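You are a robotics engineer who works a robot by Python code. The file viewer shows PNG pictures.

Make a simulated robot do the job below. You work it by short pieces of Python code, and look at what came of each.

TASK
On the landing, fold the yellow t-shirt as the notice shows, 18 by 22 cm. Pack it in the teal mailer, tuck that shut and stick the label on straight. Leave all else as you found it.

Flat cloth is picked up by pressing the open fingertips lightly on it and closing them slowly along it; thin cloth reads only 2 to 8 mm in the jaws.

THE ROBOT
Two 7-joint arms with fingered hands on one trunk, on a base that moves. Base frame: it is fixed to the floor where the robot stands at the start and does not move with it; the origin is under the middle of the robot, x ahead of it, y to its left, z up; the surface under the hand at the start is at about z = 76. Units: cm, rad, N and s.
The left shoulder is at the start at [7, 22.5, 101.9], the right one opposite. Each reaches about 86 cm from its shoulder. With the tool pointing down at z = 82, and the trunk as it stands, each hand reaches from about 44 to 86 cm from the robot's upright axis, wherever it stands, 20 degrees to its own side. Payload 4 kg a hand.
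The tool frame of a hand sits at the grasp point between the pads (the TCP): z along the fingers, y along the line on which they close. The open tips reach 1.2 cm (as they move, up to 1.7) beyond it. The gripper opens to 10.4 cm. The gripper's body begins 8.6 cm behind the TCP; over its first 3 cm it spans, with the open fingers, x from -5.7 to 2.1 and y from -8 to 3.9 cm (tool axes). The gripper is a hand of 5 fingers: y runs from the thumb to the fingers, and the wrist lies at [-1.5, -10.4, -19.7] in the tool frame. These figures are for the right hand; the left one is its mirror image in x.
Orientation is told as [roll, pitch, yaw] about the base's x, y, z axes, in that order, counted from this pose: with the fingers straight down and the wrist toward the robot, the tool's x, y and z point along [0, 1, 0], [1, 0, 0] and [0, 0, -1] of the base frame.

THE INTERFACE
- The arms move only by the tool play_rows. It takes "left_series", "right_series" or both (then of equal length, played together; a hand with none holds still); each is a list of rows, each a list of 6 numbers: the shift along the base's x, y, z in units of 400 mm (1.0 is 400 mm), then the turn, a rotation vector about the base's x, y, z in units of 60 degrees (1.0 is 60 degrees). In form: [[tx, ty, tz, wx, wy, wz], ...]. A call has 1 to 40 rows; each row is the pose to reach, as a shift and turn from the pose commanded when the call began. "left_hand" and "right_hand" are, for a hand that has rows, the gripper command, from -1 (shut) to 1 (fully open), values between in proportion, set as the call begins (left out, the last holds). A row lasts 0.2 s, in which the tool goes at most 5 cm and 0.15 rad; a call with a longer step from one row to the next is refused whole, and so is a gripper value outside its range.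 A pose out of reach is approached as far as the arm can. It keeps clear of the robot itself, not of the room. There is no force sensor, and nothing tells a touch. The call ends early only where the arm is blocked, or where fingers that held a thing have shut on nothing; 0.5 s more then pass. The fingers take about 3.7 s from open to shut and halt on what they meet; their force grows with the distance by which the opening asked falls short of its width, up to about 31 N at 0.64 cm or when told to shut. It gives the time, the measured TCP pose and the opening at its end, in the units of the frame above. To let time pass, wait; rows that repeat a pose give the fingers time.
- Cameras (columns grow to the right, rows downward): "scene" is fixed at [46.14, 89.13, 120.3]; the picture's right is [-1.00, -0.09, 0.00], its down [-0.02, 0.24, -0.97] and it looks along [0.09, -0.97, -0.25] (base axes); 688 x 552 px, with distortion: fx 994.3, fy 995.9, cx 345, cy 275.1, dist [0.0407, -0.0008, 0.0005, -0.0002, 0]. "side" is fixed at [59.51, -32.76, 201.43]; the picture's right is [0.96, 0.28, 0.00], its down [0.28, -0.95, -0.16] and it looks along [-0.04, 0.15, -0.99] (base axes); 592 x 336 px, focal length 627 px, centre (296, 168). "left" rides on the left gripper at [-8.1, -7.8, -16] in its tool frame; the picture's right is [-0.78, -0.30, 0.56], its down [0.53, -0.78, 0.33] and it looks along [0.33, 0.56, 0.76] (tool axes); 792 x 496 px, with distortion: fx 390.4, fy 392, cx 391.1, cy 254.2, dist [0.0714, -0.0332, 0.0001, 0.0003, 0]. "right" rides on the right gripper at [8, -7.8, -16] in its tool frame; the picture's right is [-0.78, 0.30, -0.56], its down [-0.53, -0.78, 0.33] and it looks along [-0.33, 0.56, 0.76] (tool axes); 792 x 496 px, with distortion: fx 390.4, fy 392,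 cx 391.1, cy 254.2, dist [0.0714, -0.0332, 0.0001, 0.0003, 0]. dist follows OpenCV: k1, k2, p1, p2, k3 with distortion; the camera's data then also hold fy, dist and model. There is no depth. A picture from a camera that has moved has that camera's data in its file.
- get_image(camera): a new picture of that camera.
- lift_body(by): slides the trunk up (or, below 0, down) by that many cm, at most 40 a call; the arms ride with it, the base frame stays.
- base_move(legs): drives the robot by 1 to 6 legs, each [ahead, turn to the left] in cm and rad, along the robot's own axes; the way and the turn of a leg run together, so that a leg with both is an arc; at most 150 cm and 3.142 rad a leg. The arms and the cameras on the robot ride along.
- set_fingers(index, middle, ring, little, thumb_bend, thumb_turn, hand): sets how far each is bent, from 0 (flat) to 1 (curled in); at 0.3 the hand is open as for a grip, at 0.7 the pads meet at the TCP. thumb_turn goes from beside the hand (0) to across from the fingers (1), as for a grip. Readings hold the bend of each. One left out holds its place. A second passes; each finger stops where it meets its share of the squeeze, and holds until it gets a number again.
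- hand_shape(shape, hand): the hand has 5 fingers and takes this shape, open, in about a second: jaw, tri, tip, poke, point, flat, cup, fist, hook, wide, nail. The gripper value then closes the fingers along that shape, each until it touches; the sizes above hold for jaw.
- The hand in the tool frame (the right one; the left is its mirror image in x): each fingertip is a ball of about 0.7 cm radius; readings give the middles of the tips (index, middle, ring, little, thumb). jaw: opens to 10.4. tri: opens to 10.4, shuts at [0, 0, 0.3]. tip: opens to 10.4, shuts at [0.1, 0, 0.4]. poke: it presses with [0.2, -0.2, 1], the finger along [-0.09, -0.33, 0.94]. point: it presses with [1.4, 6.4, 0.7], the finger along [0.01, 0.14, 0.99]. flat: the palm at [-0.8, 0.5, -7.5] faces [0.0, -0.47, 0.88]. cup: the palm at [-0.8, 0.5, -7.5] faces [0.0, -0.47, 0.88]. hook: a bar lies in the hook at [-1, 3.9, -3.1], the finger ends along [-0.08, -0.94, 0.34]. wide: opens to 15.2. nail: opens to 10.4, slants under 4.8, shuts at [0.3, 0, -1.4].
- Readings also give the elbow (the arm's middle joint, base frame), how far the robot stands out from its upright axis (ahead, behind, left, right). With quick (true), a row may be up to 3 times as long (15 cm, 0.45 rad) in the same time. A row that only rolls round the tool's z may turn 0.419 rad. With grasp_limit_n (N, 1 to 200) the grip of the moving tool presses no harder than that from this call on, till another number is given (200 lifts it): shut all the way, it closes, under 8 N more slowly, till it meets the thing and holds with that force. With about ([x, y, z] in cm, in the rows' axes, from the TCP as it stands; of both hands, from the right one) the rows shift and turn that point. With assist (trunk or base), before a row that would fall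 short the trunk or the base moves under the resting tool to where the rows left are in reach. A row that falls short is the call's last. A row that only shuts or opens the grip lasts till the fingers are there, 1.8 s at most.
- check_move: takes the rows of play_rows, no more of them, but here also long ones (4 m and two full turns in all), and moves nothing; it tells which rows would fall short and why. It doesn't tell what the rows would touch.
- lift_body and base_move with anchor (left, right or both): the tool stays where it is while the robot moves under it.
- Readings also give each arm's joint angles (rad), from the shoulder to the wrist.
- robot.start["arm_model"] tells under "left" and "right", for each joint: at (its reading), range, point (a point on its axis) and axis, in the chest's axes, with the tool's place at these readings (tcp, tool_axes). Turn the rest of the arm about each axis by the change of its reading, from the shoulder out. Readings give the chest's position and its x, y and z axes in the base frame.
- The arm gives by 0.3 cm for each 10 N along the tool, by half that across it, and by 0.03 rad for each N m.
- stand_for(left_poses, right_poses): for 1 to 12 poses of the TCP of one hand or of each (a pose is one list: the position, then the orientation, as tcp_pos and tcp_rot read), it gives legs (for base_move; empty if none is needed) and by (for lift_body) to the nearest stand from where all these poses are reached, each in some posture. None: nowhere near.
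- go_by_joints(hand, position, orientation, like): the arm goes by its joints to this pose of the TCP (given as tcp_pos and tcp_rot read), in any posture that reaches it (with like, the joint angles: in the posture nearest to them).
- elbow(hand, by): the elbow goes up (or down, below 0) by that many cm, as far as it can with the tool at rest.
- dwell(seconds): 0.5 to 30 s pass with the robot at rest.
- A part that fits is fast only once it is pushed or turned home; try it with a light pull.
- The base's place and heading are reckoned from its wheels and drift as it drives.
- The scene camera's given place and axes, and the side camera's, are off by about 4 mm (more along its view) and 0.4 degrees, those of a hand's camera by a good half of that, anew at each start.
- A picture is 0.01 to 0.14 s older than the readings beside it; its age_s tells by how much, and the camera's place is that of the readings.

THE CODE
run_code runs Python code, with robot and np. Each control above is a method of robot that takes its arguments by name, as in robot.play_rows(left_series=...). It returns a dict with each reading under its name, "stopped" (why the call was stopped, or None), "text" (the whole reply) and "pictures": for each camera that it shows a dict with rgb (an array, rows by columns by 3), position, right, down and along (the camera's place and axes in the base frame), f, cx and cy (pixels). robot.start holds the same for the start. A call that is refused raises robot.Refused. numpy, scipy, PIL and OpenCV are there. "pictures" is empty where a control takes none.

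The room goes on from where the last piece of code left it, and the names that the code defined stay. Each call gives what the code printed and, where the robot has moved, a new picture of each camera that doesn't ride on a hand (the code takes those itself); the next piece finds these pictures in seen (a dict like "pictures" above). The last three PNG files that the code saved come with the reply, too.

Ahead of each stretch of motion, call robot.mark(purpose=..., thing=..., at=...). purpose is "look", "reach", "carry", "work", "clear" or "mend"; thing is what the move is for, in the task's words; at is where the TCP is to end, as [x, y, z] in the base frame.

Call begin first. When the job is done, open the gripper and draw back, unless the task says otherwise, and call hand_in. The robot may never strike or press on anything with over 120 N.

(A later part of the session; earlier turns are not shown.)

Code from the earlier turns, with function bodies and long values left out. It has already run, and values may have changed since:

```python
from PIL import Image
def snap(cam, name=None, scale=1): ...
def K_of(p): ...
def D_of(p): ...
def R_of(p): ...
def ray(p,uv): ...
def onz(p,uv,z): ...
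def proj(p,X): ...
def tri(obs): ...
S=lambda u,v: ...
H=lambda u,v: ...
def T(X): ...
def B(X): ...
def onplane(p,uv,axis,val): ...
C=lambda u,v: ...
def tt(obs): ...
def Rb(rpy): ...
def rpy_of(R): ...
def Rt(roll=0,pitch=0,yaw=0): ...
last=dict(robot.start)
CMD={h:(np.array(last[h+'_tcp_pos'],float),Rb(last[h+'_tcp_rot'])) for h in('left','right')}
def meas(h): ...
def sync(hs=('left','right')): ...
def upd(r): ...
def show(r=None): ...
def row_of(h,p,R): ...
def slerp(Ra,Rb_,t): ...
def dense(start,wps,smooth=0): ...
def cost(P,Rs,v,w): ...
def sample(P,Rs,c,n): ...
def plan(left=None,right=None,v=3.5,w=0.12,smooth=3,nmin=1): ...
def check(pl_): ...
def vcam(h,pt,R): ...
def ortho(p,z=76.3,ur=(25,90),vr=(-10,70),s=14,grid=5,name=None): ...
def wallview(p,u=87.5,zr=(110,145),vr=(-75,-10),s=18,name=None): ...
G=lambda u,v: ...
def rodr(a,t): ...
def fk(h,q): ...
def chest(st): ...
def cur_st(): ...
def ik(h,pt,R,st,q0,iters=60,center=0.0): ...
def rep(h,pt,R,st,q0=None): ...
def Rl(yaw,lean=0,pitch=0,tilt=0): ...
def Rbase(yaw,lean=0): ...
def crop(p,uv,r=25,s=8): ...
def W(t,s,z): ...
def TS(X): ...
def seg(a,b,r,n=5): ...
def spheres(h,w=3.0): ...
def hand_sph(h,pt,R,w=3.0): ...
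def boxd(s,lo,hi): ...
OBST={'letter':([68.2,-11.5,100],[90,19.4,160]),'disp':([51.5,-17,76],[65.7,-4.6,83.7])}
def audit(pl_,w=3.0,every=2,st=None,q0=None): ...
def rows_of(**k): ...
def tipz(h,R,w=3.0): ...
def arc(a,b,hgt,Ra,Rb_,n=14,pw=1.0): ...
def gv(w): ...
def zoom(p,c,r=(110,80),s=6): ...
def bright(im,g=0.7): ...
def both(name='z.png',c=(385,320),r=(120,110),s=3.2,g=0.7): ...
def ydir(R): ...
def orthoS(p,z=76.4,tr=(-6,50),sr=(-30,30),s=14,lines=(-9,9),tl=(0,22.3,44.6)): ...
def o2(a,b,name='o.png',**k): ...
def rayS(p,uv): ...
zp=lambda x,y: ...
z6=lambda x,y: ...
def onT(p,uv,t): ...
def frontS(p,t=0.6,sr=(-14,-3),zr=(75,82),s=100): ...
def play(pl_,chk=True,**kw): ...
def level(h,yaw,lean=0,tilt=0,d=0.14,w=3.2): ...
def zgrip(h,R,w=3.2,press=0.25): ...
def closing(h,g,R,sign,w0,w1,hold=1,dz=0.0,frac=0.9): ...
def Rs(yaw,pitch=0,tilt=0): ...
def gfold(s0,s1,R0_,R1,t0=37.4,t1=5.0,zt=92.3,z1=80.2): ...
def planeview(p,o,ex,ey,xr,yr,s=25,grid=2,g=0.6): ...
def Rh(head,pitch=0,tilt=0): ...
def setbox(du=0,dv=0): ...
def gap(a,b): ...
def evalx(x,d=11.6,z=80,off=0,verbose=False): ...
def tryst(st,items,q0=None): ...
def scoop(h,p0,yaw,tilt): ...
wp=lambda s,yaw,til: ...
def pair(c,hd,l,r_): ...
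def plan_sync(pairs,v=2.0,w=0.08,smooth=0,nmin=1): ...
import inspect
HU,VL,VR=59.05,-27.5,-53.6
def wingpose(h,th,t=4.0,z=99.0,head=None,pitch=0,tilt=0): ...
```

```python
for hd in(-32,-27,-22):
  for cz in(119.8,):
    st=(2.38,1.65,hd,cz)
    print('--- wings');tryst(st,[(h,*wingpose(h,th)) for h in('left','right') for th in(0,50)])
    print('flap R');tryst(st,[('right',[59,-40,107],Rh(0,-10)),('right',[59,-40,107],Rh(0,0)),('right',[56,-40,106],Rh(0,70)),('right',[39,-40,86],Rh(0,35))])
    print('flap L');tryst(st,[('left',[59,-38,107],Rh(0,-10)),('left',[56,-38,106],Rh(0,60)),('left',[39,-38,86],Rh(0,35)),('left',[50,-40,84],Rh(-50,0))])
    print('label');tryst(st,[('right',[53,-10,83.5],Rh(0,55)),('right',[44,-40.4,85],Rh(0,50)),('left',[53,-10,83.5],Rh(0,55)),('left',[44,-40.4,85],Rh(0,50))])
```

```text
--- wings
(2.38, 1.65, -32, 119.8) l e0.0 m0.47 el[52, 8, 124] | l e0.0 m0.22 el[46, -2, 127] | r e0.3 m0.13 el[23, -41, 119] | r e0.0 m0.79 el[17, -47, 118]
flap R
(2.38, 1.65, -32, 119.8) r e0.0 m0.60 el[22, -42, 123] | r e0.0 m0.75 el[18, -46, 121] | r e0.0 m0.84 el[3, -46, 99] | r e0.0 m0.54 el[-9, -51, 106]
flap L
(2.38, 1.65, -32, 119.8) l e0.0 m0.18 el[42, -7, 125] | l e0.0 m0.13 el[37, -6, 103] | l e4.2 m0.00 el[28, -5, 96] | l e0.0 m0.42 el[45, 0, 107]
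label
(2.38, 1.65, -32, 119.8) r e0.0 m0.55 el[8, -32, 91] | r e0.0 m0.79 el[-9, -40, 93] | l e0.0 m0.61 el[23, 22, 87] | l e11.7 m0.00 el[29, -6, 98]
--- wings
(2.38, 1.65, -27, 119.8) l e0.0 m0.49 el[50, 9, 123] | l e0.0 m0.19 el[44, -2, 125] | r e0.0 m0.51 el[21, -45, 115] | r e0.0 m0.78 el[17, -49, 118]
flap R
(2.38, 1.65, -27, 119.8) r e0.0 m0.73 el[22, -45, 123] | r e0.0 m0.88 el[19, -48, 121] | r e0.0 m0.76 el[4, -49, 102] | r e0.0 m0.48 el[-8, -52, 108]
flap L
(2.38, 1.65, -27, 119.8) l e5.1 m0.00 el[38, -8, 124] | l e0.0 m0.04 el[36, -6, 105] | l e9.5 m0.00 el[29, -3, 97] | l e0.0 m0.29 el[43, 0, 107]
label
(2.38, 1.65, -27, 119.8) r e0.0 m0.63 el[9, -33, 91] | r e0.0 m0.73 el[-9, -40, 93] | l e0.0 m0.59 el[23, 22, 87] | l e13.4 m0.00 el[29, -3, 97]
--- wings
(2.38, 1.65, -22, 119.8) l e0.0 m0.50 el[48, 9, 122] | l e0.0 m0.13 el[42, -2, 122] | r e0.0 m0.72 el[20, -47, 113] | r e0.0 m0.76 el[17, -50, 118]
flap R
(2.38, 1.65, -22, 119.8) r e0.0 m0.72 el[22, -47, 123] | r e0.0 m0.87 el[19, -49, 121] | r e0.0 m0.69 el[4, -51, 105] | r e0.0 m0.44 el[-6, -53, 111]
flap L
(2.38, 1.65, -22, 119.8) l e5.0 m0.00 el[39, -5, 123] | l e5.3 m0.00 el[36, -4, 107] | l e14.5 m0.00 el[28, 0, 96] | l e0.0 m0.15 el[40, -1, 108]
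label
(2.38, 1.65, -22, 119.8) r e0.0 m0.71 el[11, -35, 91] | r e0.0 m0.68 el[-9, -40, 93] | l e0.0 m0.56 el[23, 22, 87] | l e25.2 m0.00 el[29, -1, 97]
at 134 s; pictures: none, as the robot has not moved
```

```python
pl=plan(left=[([52.3,-44.5,92],Rh(-88,-2,3)),([50.5,-37,99],Rh(-62)),([50.5,-28,104.5],Rh(-28)),([52,-23.5,106.5],Rh(-6))],
        right=[([41.2,-50.5,92],Rh(-56,8)),([42,-55,99],Rh(-45,5)),([49,-57,106],Rh(-28,0))],v=3.5,w=0.12)
q_=audit(pl,w=3.0,every=1);check(pl)
# clearance over time
for i in range(0,len(pl['left']),1):
    a=hand_sph('left',T(pl['left'][i][0]),pl['left'][i][1]);b=hand_sph('right',T(pl['right'][i][0]),pl['right'][i][1])
    print(i,round((np.linalg.norm(a[:,None,:3]-b[None,:,:3],axis=2)-a[:,None,3]-b[None,:,3]).min(),1),round(boxd(a,*OBST['lid']),1),end=' | ')
```

```text
left {'err': 0.0, 'margin': 0.33, 'low': 89.4, 'letter': 7.58, 'disp': 22.45, 'lid': 1.01, 'front': 15.29, 'wL': 15.93, 'wR': 8.69, 'wall': 21.87}
  right {'err': 0.0, 'margin': 0.66, 'low': 87.89, 'letter': 31.99, 'disp': 26.52, 'lid': 4.7, 'front': 5.7, 'wL': 18.44, 'wR': 6.19, 'wall': 9.07}
  between arms -0.9, rows 14
14 rows: every row is in reach
left fingertips at the last pose, as now bent (base frame): [[59.2, -3.2, 106.1], [58.8, -1.6, 106.1], [58.4, 0.1, 106.5], [58.2, 1.6, 107.7], [54.9, -3.8, 106.2]]
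right fingertips at the last pose, as now bent (base frame): [[68.4, -35.2, 105.6], [68.1, -36.9, 105.6], [67.9, -38.5, 106.0], [68.1, -40.0, 107.2], [64.0, -35.3, 105.7]]
0 -0.7 1.0 | 1 -0.9 1.1 | 2 -0.3 1.2 | 3 0.9 1.3 | 4 2.4 1.4 | 5 3.6 1.4 | 6 4.5 1.3 | 7 5.5 1.2 | 8 6.5 1.2 | 9 7.4 1.3 | 10 8.2 1.3 | 11 8.6 1.2 | 12 9.2 1.1 | 13 9.9 1.2 |
at 134 s; pictures: scene, side
```

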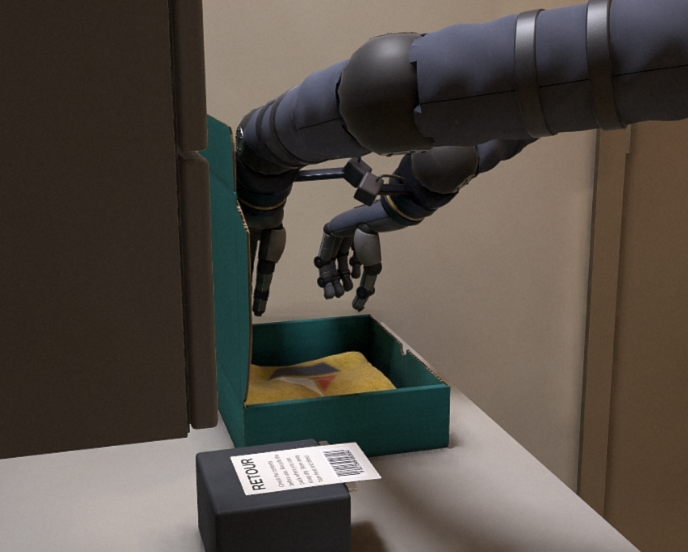

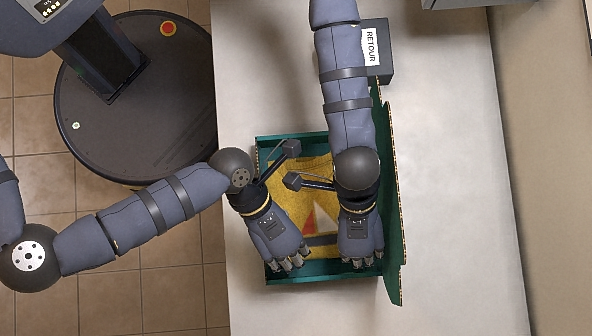

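```python
pl=plan_sync([(([52.6,-47,92],Rh(-92,-2,4)),([41.4,-48.0,88.6],Rh(-57,10))),
              (([50.5,-43,97],Rh(-80,0,0)),([40.5,-50.5,90.5],Rh(-52,9))),
              (([48.5,-36,101.5],Rh(-56)),([41,-54,96],Rh(-45,5))),
              (([48.5,-28,105],Rh(-28)),([44,-56.5,102.5],Rh(-36,2))),
              (([50.5,-23.5,106.5],Rh(-6)),([49,-57,106],Rh(-28,0)))],v=3.5,w=0.125,smooth=1.0)
q_=audit(pl,w=3.0,every=1);r=check(pl)
for i in range(0,len(pl['left']),1):
    a=hand_sph('left',T(pl['left'][i][0]),pl['left'][i][1]);b=hand_sph('right',T(pl['right'][i][0]),pl['right'][i][1])
    print(i,round((np.linalg.norm(a[:,None,:3]-b[None,:,:3],axis=2)-a[:,None,3]-b[None,:,3]).min(),1),round(boxd(a,*OBST['lid']),1),end=' | ')
```

```text
left {'err': 0.0, 'margin': 0.33, 'low': 89.94, 'letter': 7.91, 'disp': 22.62, 'lid': 1.17, 'front': 15.46, 'wL': 18.17, 'wR': 8.34, 'wall': 20.4}
  right {'err': 0.0, 'margin': 0.66, 'low': 87.17, 'letter': 32.16, 'disp': 25.82, 'lid': 4.7, 'front': 4.88, 'wL': 17.77, 'wR': 5.74, 'wall': 9.07}
  between arms 1.3, rows 14
14 rows: every row is in reach
left fingertips at the last pose, as now bent (base frame): [[57.8, -3.8, 106.1], [57.4, -2.1, 106.1], [57.0, -0.5, 106.5], [56.8, 1.0, 107.7], [53.5, -4.3, 106.2]]
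right fingertips at the last pose, as now bent (base frame): [[68.4, -35.2, 105.6], [68.1, -36.9, 105.6], [67.9, -38.5, 106.0], [68.1, -40.0, 107.2], [64.0, -35.3, 105.7]]
0 1.3 1.2 | 1 1.9 1.5 | 2 2.5 1.9 | 3 3.1 2.4 | 4 3.6 2.8 | 5 4.5 3.1 | 6 5.4 3.2 | 7 6.3 3.2 | 8 7.2 3.2 | 9 8.2 3.3 | 10 9.0 3.3 | 11 9.4 3.0 | 12 9.8 2.8 | 13 10.3 2.7 |
at 134 s; pictures: scene, side
```

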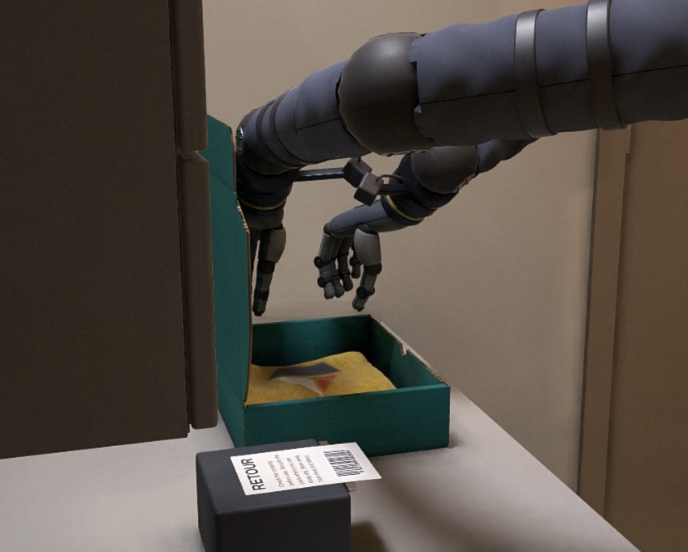

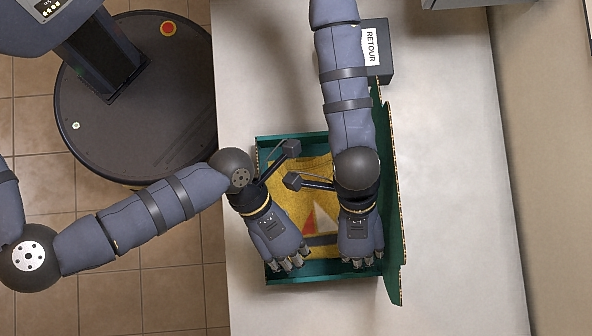

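```python
robot.mark(purpose='reach',thing='wings of the teal mailer',at=B([50.5,-23.5,106.5]).tolist())
r=play(pl);show()
ps=snap('side','side.png',2.5)
pL=snap('left','L.png',1.5);pR=snap('right','R.png',1.5)
```

```text
stopped: None clock 137.6 base [1.55, 2.77, -0.431] chest z 119.74
  left T [ 50.56 -23.43 106.5 ] rpy [-0.2 -0.1 -5.8] err [0.06 0.07 0.  ] w 2.76 elbow [ 54.9    6.56 128.3 ] q [ 1.9   0.66 -1.75  2.01  1.23 -1.77  1.99]
  right T [ 49.05 -56.94 106.01] rpy [ -0.1   0.  -28.2] err [0.05 0.06 0.01] w 2.76 elbow [  8.9  -46.58 123.5 ] q [ 1.69  0.26 -1.6   0.9   1.43 -1.03  0.4 ]
at 138 s; pictures: scene, side, side.png, L.png, R.png
```

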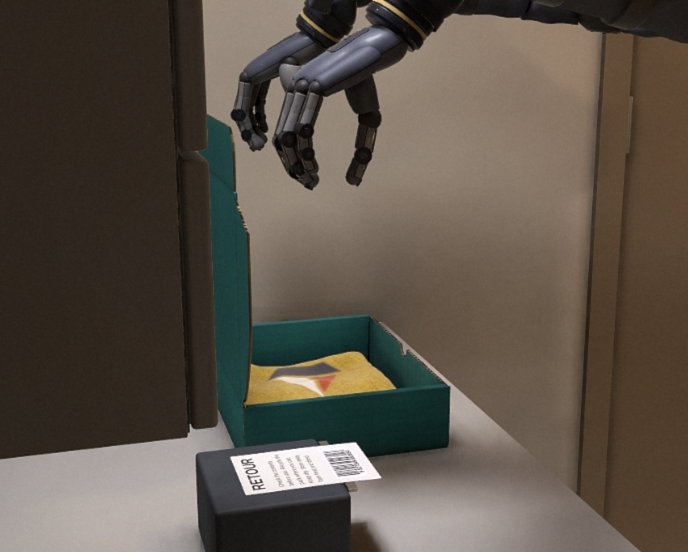

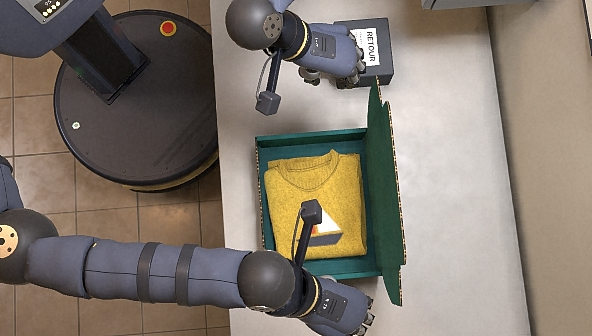

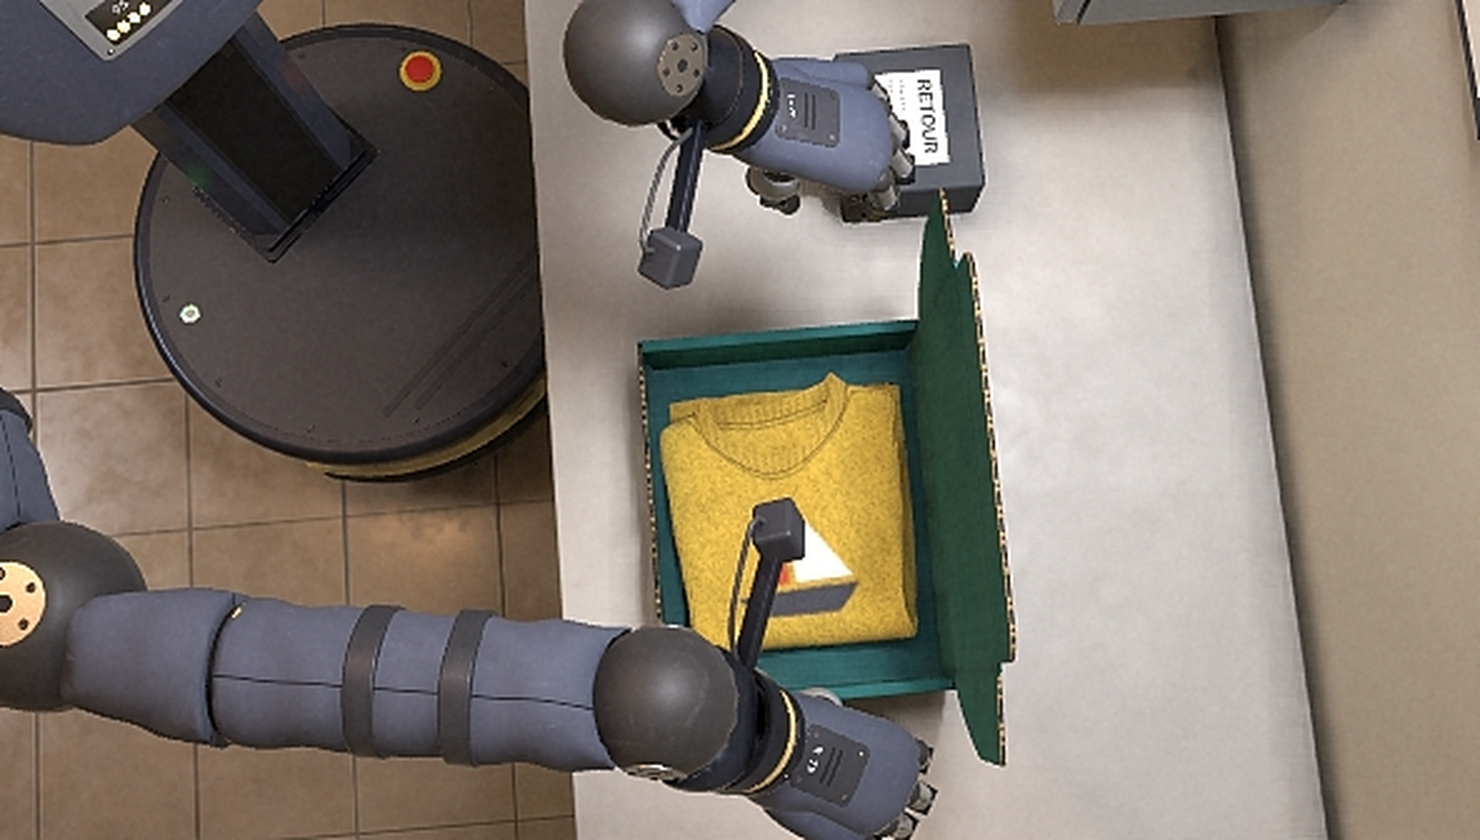

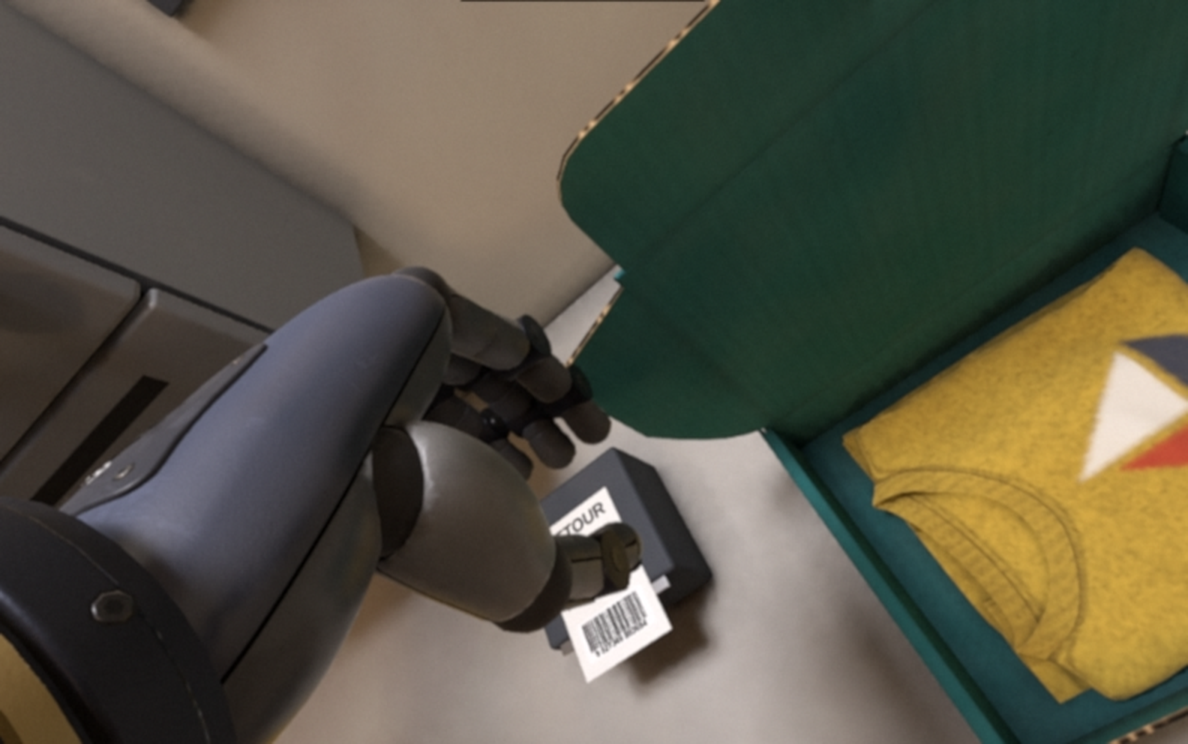

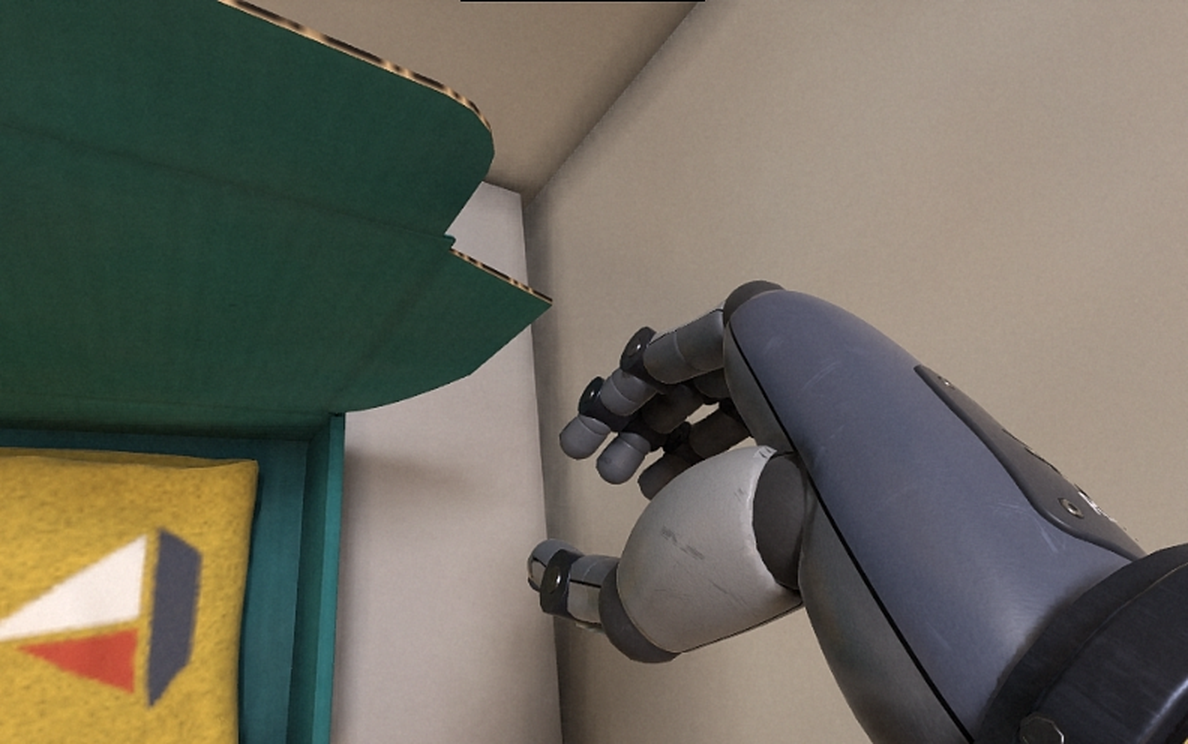

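```python
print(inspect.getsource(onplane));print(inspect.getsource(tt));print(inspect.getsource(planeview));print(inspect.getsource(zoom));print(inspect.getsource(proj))
import cv2
im=ps['rgb'].astype(float)
m=((im[...,0]>1.6*im[...,2])&(im[...,1]>1.35*im[...,2])&(im[...,0]>110)&(im[...,0]>im[...,1]))
m[:145]=0;m[265:]=0;m[:,:262]=0;m[:,370:]=0
ys,xs=np.nonzero(m)
P=np.array(onplane(ps,np.c_[xs,ys].tolist(),2,77.8))
print(P.min(0),P.max(0),cv2.minAreaRect(P[:,:2].astype(np.float32)))
print(np.percentile(P[:,0],[0.5,99.5]),np.percentile(P[:,1],[0.5,99.5]))
zoom(ps,(320,205),85,6).save('z.png') if hasattr(zoom(ps,(320,205),85,6),'save') else None
```

```text
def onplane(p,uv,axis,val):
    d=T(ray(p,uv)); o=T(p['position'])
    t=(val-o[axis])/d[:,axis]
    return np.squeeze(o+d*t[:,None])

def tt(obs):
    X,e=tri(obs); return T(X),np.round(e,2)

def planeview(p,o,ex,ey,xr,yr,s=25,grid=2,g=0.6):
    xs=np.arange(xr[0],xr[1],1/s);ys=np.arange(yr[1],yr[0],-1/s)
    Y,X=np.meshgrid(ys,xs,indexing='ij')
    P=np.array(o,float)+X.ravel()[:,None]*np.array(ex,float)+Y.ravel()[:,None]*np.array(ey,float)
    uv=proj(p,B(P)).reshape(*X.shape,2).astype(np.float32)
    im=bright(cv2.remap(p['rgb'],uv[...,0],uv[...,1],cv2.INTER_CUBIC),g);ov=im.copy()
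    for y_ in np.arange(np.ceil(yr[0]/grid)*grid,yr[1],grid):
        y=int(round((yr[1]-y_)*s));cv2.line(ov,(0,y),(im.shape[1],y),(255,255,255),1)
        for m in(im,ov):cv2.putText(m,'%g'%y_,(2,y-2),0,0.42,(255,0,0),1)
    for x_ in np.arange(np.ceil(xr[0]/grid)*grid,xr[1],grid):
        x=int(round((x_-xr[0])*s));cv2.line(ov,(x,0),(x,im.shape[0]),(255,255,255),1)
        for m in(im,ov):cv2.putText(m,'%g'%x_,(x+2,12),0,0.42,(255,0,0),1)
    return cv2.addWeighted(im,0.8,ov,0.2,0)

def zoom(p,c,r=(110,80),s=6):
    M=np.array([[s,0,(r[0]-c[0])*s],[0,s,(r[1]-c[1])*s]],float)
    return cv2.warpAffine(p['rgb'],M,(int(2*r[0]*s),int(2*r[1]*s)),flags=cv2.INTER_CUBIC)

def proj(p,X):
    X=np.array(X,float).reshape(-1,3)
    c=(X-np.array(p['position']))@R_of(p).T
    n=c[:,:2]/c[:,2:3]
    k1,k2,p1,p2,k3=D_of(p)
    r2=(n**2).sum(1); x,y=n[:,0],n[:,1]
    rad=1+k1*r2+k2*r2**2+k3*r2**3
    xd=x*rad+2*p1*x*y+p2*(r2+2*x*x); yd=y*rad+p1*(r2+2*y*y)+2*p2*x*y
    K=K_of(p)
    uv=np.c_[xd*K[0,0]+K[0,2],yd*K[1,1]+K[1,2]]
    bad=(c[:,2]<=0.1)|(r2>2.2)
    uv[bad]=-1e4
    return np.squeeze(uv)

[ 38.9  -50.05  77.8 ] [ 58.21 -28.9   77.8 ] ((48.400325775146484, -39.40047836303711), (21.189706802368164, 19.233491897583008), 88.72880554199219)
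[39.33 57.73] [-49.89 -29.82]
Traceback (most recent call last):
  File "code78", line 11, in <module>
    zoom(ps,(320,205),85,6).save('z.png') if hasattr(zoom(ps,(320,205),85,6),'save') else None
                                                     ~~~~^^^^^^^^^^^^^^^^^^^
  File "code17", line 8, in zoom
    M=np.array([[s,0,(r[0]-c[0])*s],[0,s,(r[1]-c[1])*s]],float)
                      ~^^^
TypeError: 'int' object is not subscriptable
at 138 s; pictures: none, as the robot has not moved
```

```python
a=planeview(ps,[0,0,77.6],[1,0,0],[0,1,0],(35,62),(-56,-24),s=25,g=0.9)
b=planeview(pL,[0,0,77.6],[1,0,0],[0,1,0],(35,62),(-56,-24),s=25,g=0.8)
c=planeview(pR,[0,0,77.6],[1,0,0],[0,1,0],(35,62),(-56,-24),s=25,g=0.8)
Image.fromarray(np.hstack([a,b,c])).save('z.png')
```

```text
at 138 s; pictures: none, as the robot has not moved
```

View z.png

```text
The path z.png is not an absolute path, it should start with `/`. Maybe you meant /z.png?
```

```python
import os;print(os.getcwd())
Image.fromarray(np.hstack([a,b,c])).save('shirt_in_box.png')
```

```text
/workdir/runs/start0
at 138 s; pictures: none, as the robot has not moved
```

View /workdir/runs/start0/shirt_in_box.png

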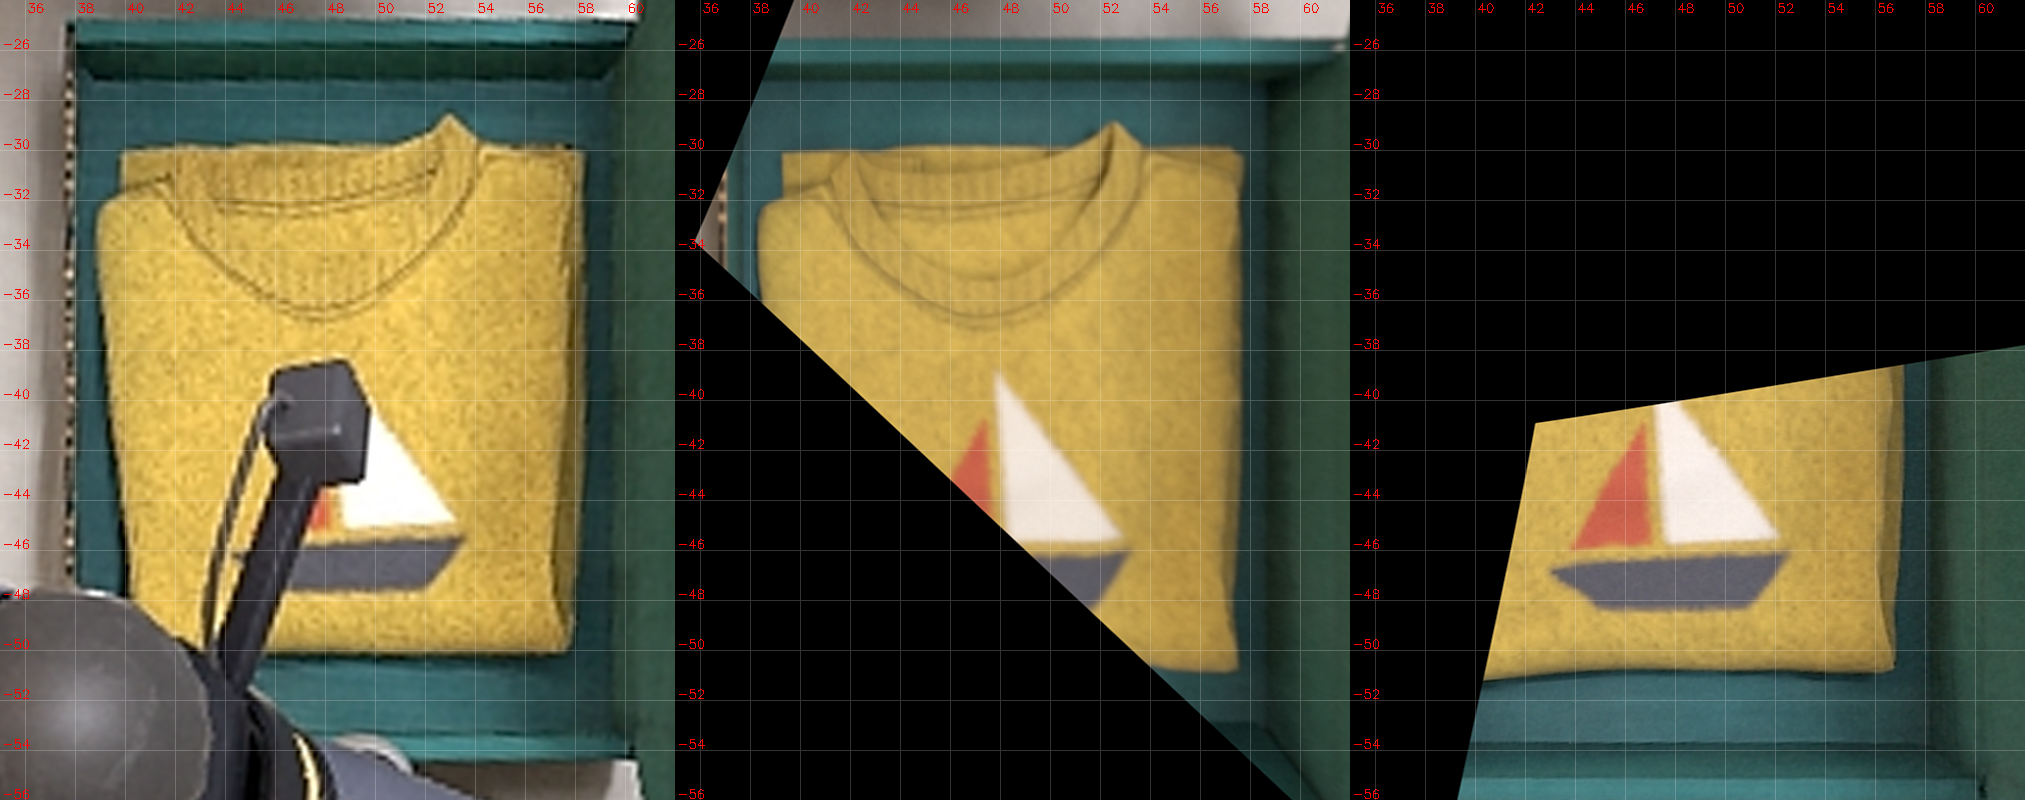

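```python
tryst((2.38,1.65,-28,119.8),[(h,T(CMD[h][0]),CMD[h][1]) for h in('left','right')])
robot.mark(purpose='reach',thing='wings of the teal mailer',at=B([50.5,-23.5,106.5]).tolist())
r=upd(robot.base_move(legs=[[0,0.31]],anchor='both'));print(r['text'][:400]);show();print(cur_st())
sync()
ps=snap('side','side.png',2.5)
pL2=snap('left','L.png',1.5);pR2=snap('right','R.png',1.5)
```

```text
(2.38, 1.65, -28, 119.8) l e0.0 m0.48 el[48, 9, 132] | r e0.0 m0.83 el[8, -53, 121]
clock: 140.9
left_tcp_pos: [55.54, -3.78, 106.49]
left_tcp_rot: [-0.004, 0.0, 0.264]
left_gripper_width: 2.76
left_shape: jaw
left_bend: [0.59, 0.59, 0.59, 0.59, 0.6, 1.0]
left_fingertips: [[-0.69, 2.14, 0.36], [1.05, 2.1, 0.4], [2.81, 2.2, -0.02], [4.31, 2.5, -1.19], [0.02, -2.12, 0.33]]
left_joint angles: [1.861, 0.243, -1.703, 1.721, 1.218, -1.646, 1.845]
left_elbow: [43.1, 25.9, 128.8]
right_t
stopped: None clock 140.9 base [1.44, 2.5, -0.124] chest z 119.75
  left T [ 50.5  -23.43 106.49] rpy [-0.2  0.  -5.9] err [-0.    0.07 -0.01] w 2.76 elbow [ 49.52   8.73 128.8 ] q [ 1.86  0.24 -1.7   1.72  1.22 -1.65  1.84]
  right T [ 48.99 -56.94 106.  ] rpy [ -0.1  -0.1 -28.1] err [-0.01  0.06  0.  ] w 2.76 elbow [  8.05 -52.7  123.7 ] q [ 1.75  0.82 -1.67  1.36  1.32 -1.08  0.62]
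(np.float64(2.4241613048758874), np.float64(1.6830454444079737), np.float64(-28.10467665962221), np.float64(119.75))
at 141 s; pictures: scene, side, side.png, L.png, R.png
```

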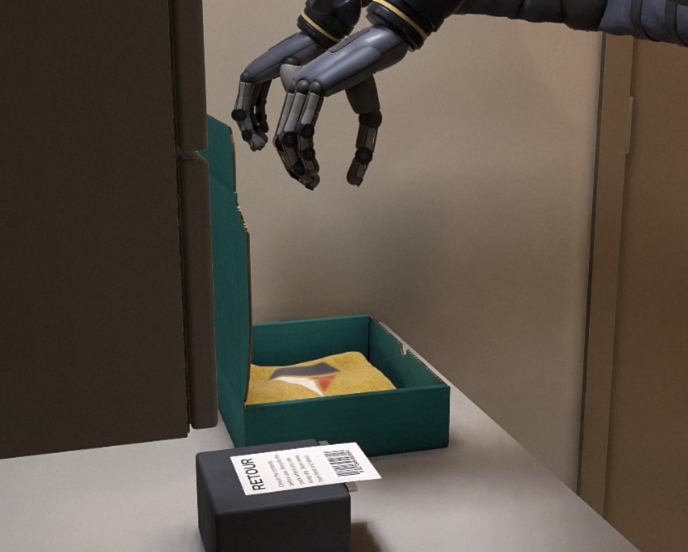

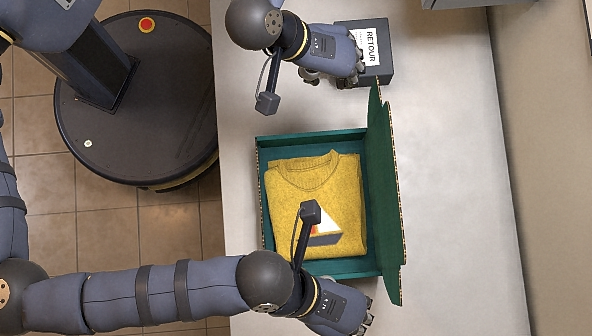

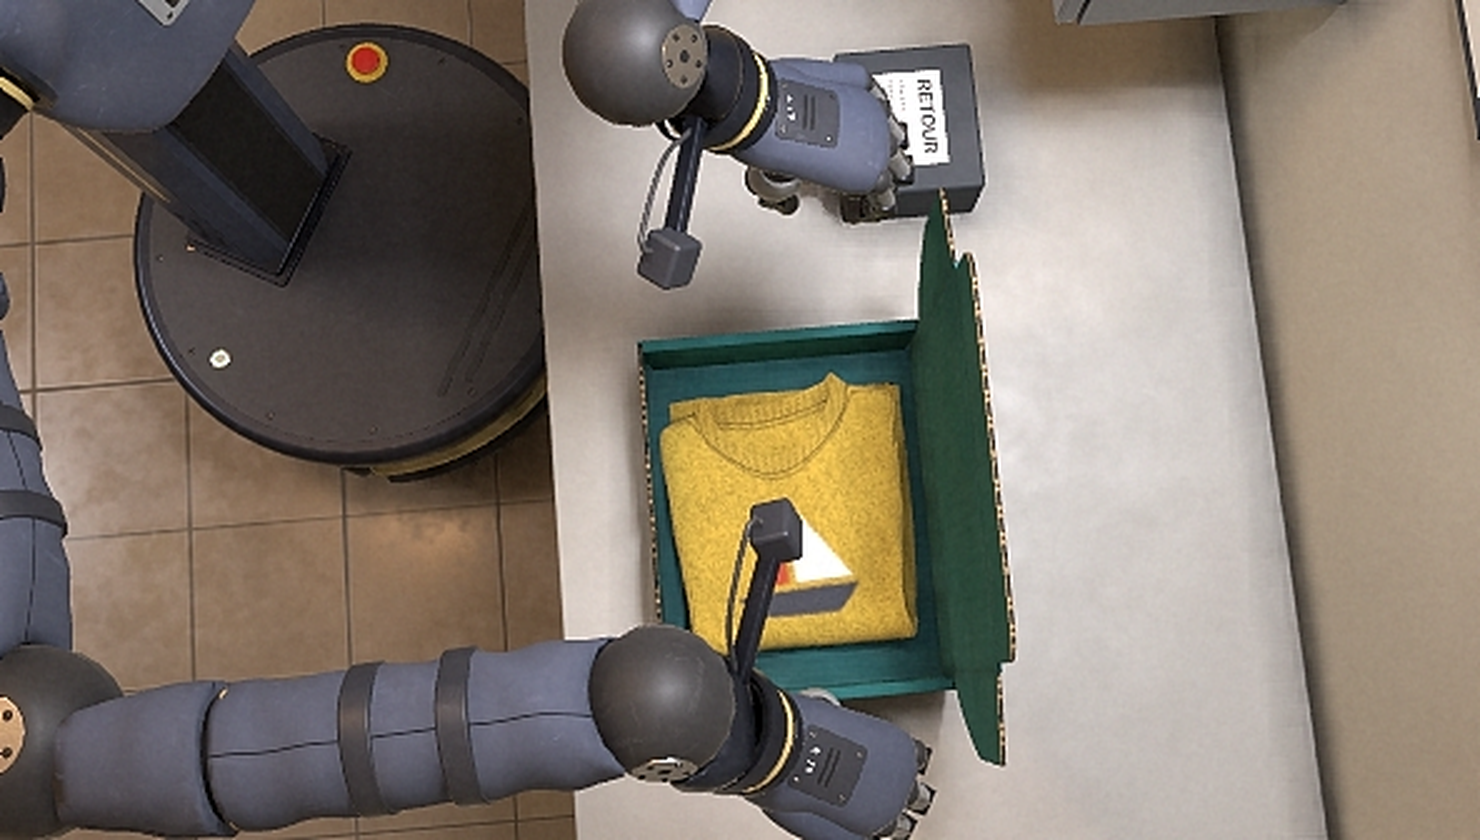

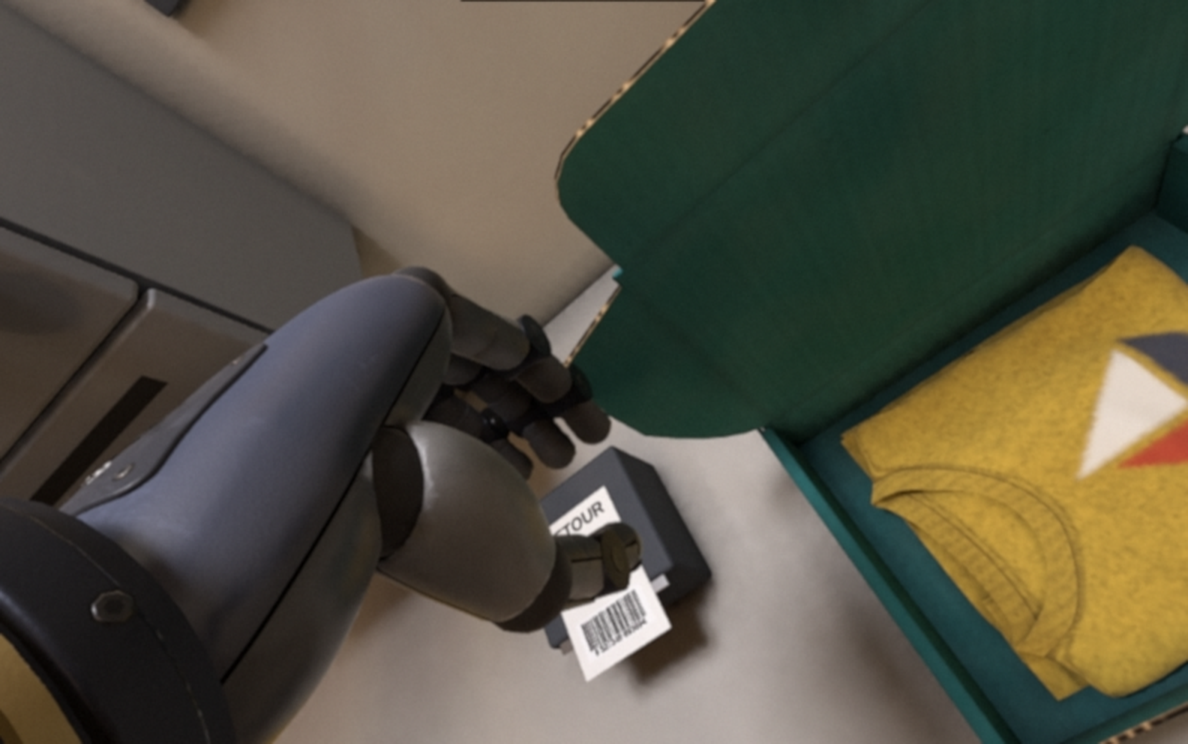

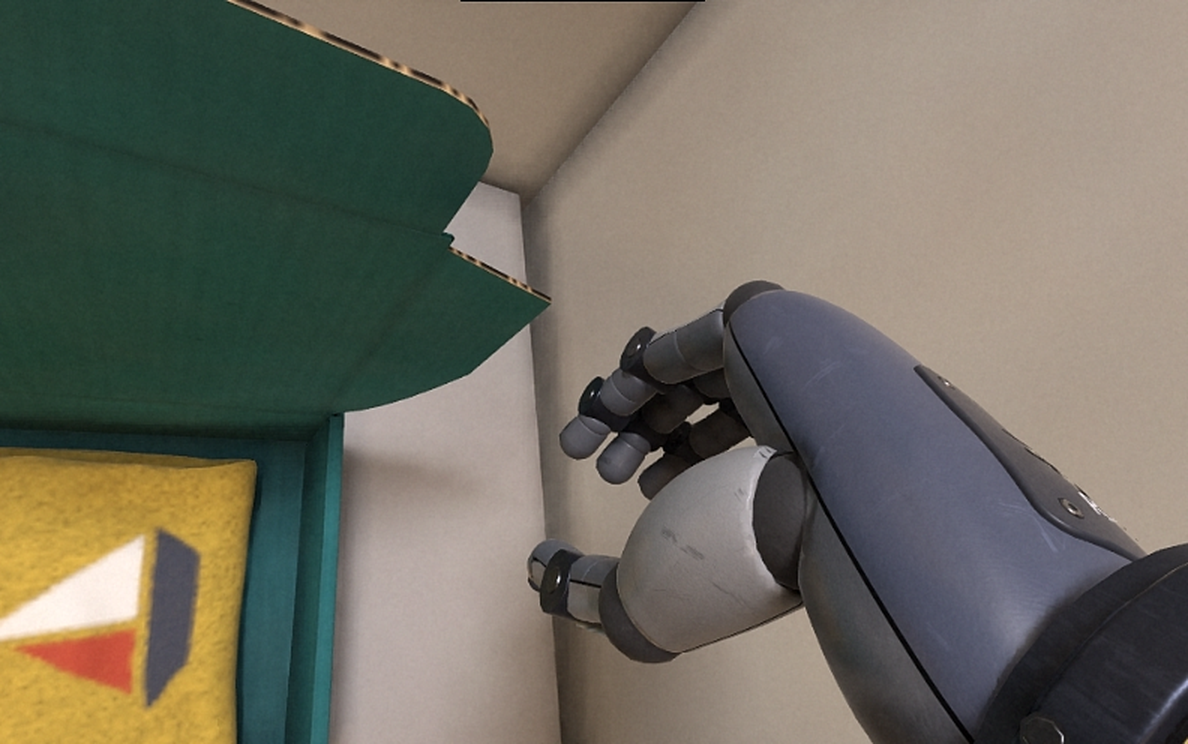

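```python
print('sail',tt([(pL2,H(1118,351)),(pR2,H(145,534))]),tt([(pL2,H(1118,351)),(ps,S(846,579))]),tt([(pR2,H(145,534)),(ps,S(846,579))]))
print('Rwing corner',tt([(pR2,H(551,300)),(ps,S(1004,764))]))
print('rim L back outer',onplane(pL2,[H(762,430)],2,83),'rim R back outer',onplane(pR2,[H(344,413)],2,83),onplane(pR2,[H(332,413)],2,83))
print('rim L front',onplane(pL2,[H(978,740)],2,83),'rim R',onplane(pR2,[H(331,740)],2,83))
for U in(58.8,59.2,59.6):
    print(U,'Rw outer top',onplane(pR2,[H(551,300)],0,U),'inner top',onplane(pR2,[H(452,250)],0,U),'low',onplane(pR2,[H(472,373)],0,U),'Lw inner top',onplane(pL2,[H(622,285)],0,U),'low',onplane(pL2,[H(648,434)],0,U))
a=planeview(pL2,[59.0,0,0],[0,-1,0],[0,0,1],(18,42),(80,113),s=22,g=0.5)
b=planeview(pR2,[59.0,0,0],[0,-1,0],[0,0,1],(38,62),(80,113),s=22,g=0.5)
Image.fromarray(np.hstack([a,b])).save('lidplane.png')
```

```text
sail (array([ 52.33, -45.43,  78.01]), array([0.22, 0.22])) (array([ 52.56, -45.26,  78.29]), array([0.08, 0.08])) (array([ 52.79, -45.22,  74.18]), array([0.26, 0.26]))
Rwing corner (array([ 59.21, -59.09, 101.75]), array([0.6, 0.6]))
rim L back outer [ 59.1  -26.38  83.  ] rim R back outer [ 58.67 -54.86  83.  ] [ 58.61 -54.14  83.  ]
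rim L front [ 39.54 -26.04  83.  ] rim R [ 40.21 -54.98  83.  ]
58.8 Rw outer top [ 58.8  -59.52 101.62] inner top [ 58.8  -53.91 103.57] low [ 58.8  -59.86  91.92] Lw inner top [ 58.8  -27.41 104.09] low [ 58.8  -21.85  92.72]
59.2 Rw outer top [ 59.2  -59.94 100.98] inner top [ 59.2  -54.16 103.  ] low [ 59.2  -60.29  90.98] Lw inner top [ 59.2  -27.33 103.66] low [ 59.2  -21.64  92.02]
59.6 Rw outer top [ 59.6  -60.36 100.35] inner top [ 59.6  -54.4  102.42] low [ 59.6  -60.72  90.05] Lw inner top [ 59.6  -27.25 103.22] low [ 59.6  -21.43  91.31]
at 141 s; pictures: lidplane.png
```

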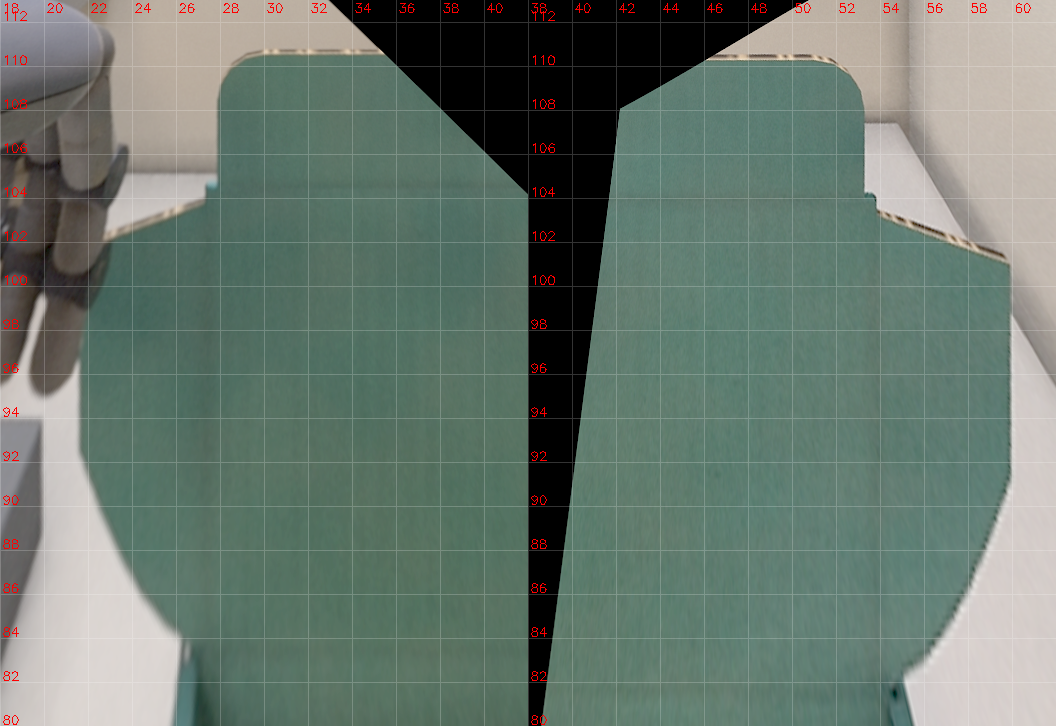

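```python
CR={'left':np.array([59.2,-27.35]),'right':np.array([58.85,-53.75])}
SG={'left':1,'right':-1}
def dn(h,th):
    a=np.radians(th);s=SG[h];return np.array([-np.sin(a),s*np.cos(a),0]),np.array([np.cos(a),s*np.sin(a),0])
def wing_pts(h,th):
    d,n=dn(h,th);P=[]
    for t in np.arange(0,5.85,0.2):
        for z in np.arange(92,103.8-0.36*t+0.01,0.2):P.append(np.r_[CR[h],z]+d*t)
    return np.array(P)
LIDP=np.array([[59.2-0.35*(-27.35-v)/26.4,v,z] for v in np.arange(-53.75,-27.3,0.3) for z in np.arange(94,110.8,0.3) if z<104.5 or -53.2<v<-27.9])
def Rw(h,head,pitch=0,tilt=0):return Rh(SG[h]*head,pitch,-SG[h]*tilt)
def wclear(h,p,R,w,th):
    s=hand_sph(h,p,R,w);W=wing_pts(h,th)
    D=np.linalg.norm(s[:,None,:3]-W[None],axis=2).min(1)-s[:,3]-0.15
    DL=(np.linalg.norm(s[:,None,:3]-LIDP[None],axis=2).min(1)-s[:,3]-0.15).min()
    n=len(s);th_idx=np.arange(n-5-9,n-5)
    fing=np.setdiff1d(np.arange(n),th_idx)
    return D[fing].min(),D[th_idx].min(),DL
print(len(spheres('left')))
Z=99.6;TT=4.1;TILT=11
def ph1(h,th,head):
    d,n=dn(h,th);return np.r_[CR[h],Z]+d*TT,Rw(h,head,0,TILT)
def ph2(h,th,head,pitch,tilt,w,ti=3.7,z=99.3):
    d,n=dn(h,th);R=Rw(h,head,pitch,tilt)
    return np.r_[CR[h],z]+d*ti+n*0.87-tipz(h,R,w)[0],R
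def armgap(a,b,w):
    a=hand_sph('left',*a,w);b=hand_sph('right',*b,w);return (np.linalg.norm(a[:,None,:3]-b[None,:,:3],axis=2)-a[:,None,3]-b[None,:,3]).min()
for th,hd in[(0,0),(20,20),(40,36),(55,42),(70,45)]:
    a=ph1('left',th,hd);b=ph1('right',th,hd);print(th,hd,a[0].round(1),np.round(wclear('left',*a,0.3,th),2),round(armgap(a,b,0.3),1))
for th,hd,pi,ti,w in[(70,45,0,11,0.3),(71,43,1,11,0.9),(73,40,2,12,1.4),(77,36,4,12,2.0),(83,32,6,13,2.5),(90,28,8,13,3.1),(98,24,10,14,3.7),(106,20,12,14,4.2),(114,16,14,15,4.8),(122,12,15,15,5.0),(128,10,15,15,5.0)]:
    a=ph2('left',th,hd,pi,ti,w);b=ph2('right',th,hd,pi,ti,w);print(th,hd,a[0].round(1),np.round(wclear('left',*a,w,th),2),round(armgap(a,b,w),1))
```

```text
70
0 0 [ 59.2 -23.2  99.6] [0.03 0.04 2.68] 19.6
20 20 [ 57.8 -23.5  99.6] [0.03 0.04 2.68] 13.9
40 36 [ 56.6 -24.2  99.6] [-0.01  0.04  2.61] 9.6
55 42 [ 55.8 -25.   99.6] [-0.14  0.03  2.46] 7.2
70 45 [ 55.3 -25.9  99.6] [-0.32 -0.02  2.29] 5.1
70 45 [ 54.9 -25.4  99.6] [ 0.03 -0.39  2.95] 6.1
71 43 [ 54.7 -25.6  99.5] [0.04 0.07 2.94] 5.4
73 40 [ 54.4 -25.8  99.5] [0.04 0.33 2.94] 5.5
77 36 [ 54.  -26.1  99.4] [0.04 0.62 2.94] 4.7
83 32 [ 53.6 -26.5  99.3] [0.04 0.9  2.79] 4.6
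90 28 [ 53.2 -26.9  99.2] [0.03 1.43 2.49] 4.2
98 24 [ 52.8 -27.4  99.1] [0.03 2.1  2.32] 4.4
106 20 [ 52.5 -27.8  98.9] [0.03 2.77 2.16] 4.5
114 16 [ 52.3 -28.2  98.8] [0.02 3.61 2.15] 5.5
122 12 [ 52.3 -28.5  98.7] [0.02 4.18 1.99] 6.3
128 10 [ 52.5 -28.8  98.7] [0.01 4.48 1.8 ] 6.7
at 141 s; pictures: none, as the robot has not moved
```

```python
setbox(-0.35,-0.3)
gl,gr=ph1('left',0,0),ph1('right',0,0)
pl=plan(left=[(gl[0]+[-0.8,0.3,5.8],gl[1]),(gl[0]+[0,0,4.2],gl[1]),gl],right=[(gr[0]+[-0.8,-0.3,5.8],Rw('right',3,0,10)),(gr[0]+[0,0,4.2],gr[1]),gr],v=2.4,w=0.11,smooth=1.0)
q_=audit(pl,w=2.4,every=2)
for i in range(len(pl['left'])):
    print(i,[np.round(wclear(h,T(pl[h][i][0]),pl[h][i][1],2.2,0),1).tolist() for h in('left','right')])
```

```text
left {'err': 0.0, 'margin': 0.44, 'low': 98.28, 'letter': 7.68, 'disp': 15.34, 'lid': -1.1, 'front': 24.89, 'wL': 15.88, 'wR': 33.4, 'wall': 40.35}
  right {'err': 1.42, 'margin': 0.29, 'low': 98.28, 'letter': 39.91, 'disp': 43.33, 'lid': -1.45, 'front': 24.62, 'wL': 33.38, 'wR': 15.88, 'wall': 5.92}
  between arms 11.9, rows 7
0 [[5.0, 8.4, 3.5], [5.7, 9.0, 5.3]]
1 [[3.3, 6.5, 3.2], [3.8, 7.2, 4.3]]
2 [[2.0, 4.7, 2.9], [2.3, 5.3, 3.4]]
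3 [[1.6, 2.9, 2.9], [1.7, 3.6, 3.0]]
4 [[1.1, 1.2, 3.0], [1.2, 1.7, 3.0]]
5 [[1.0, 1.0, 3.0], [1.0, 1.0, 3.0]]
6 [[1.0, 1.0, 3.0], [1.0, 1.0, 3.0]]
at 141 s; pictures: none, as the robot has not moved
```

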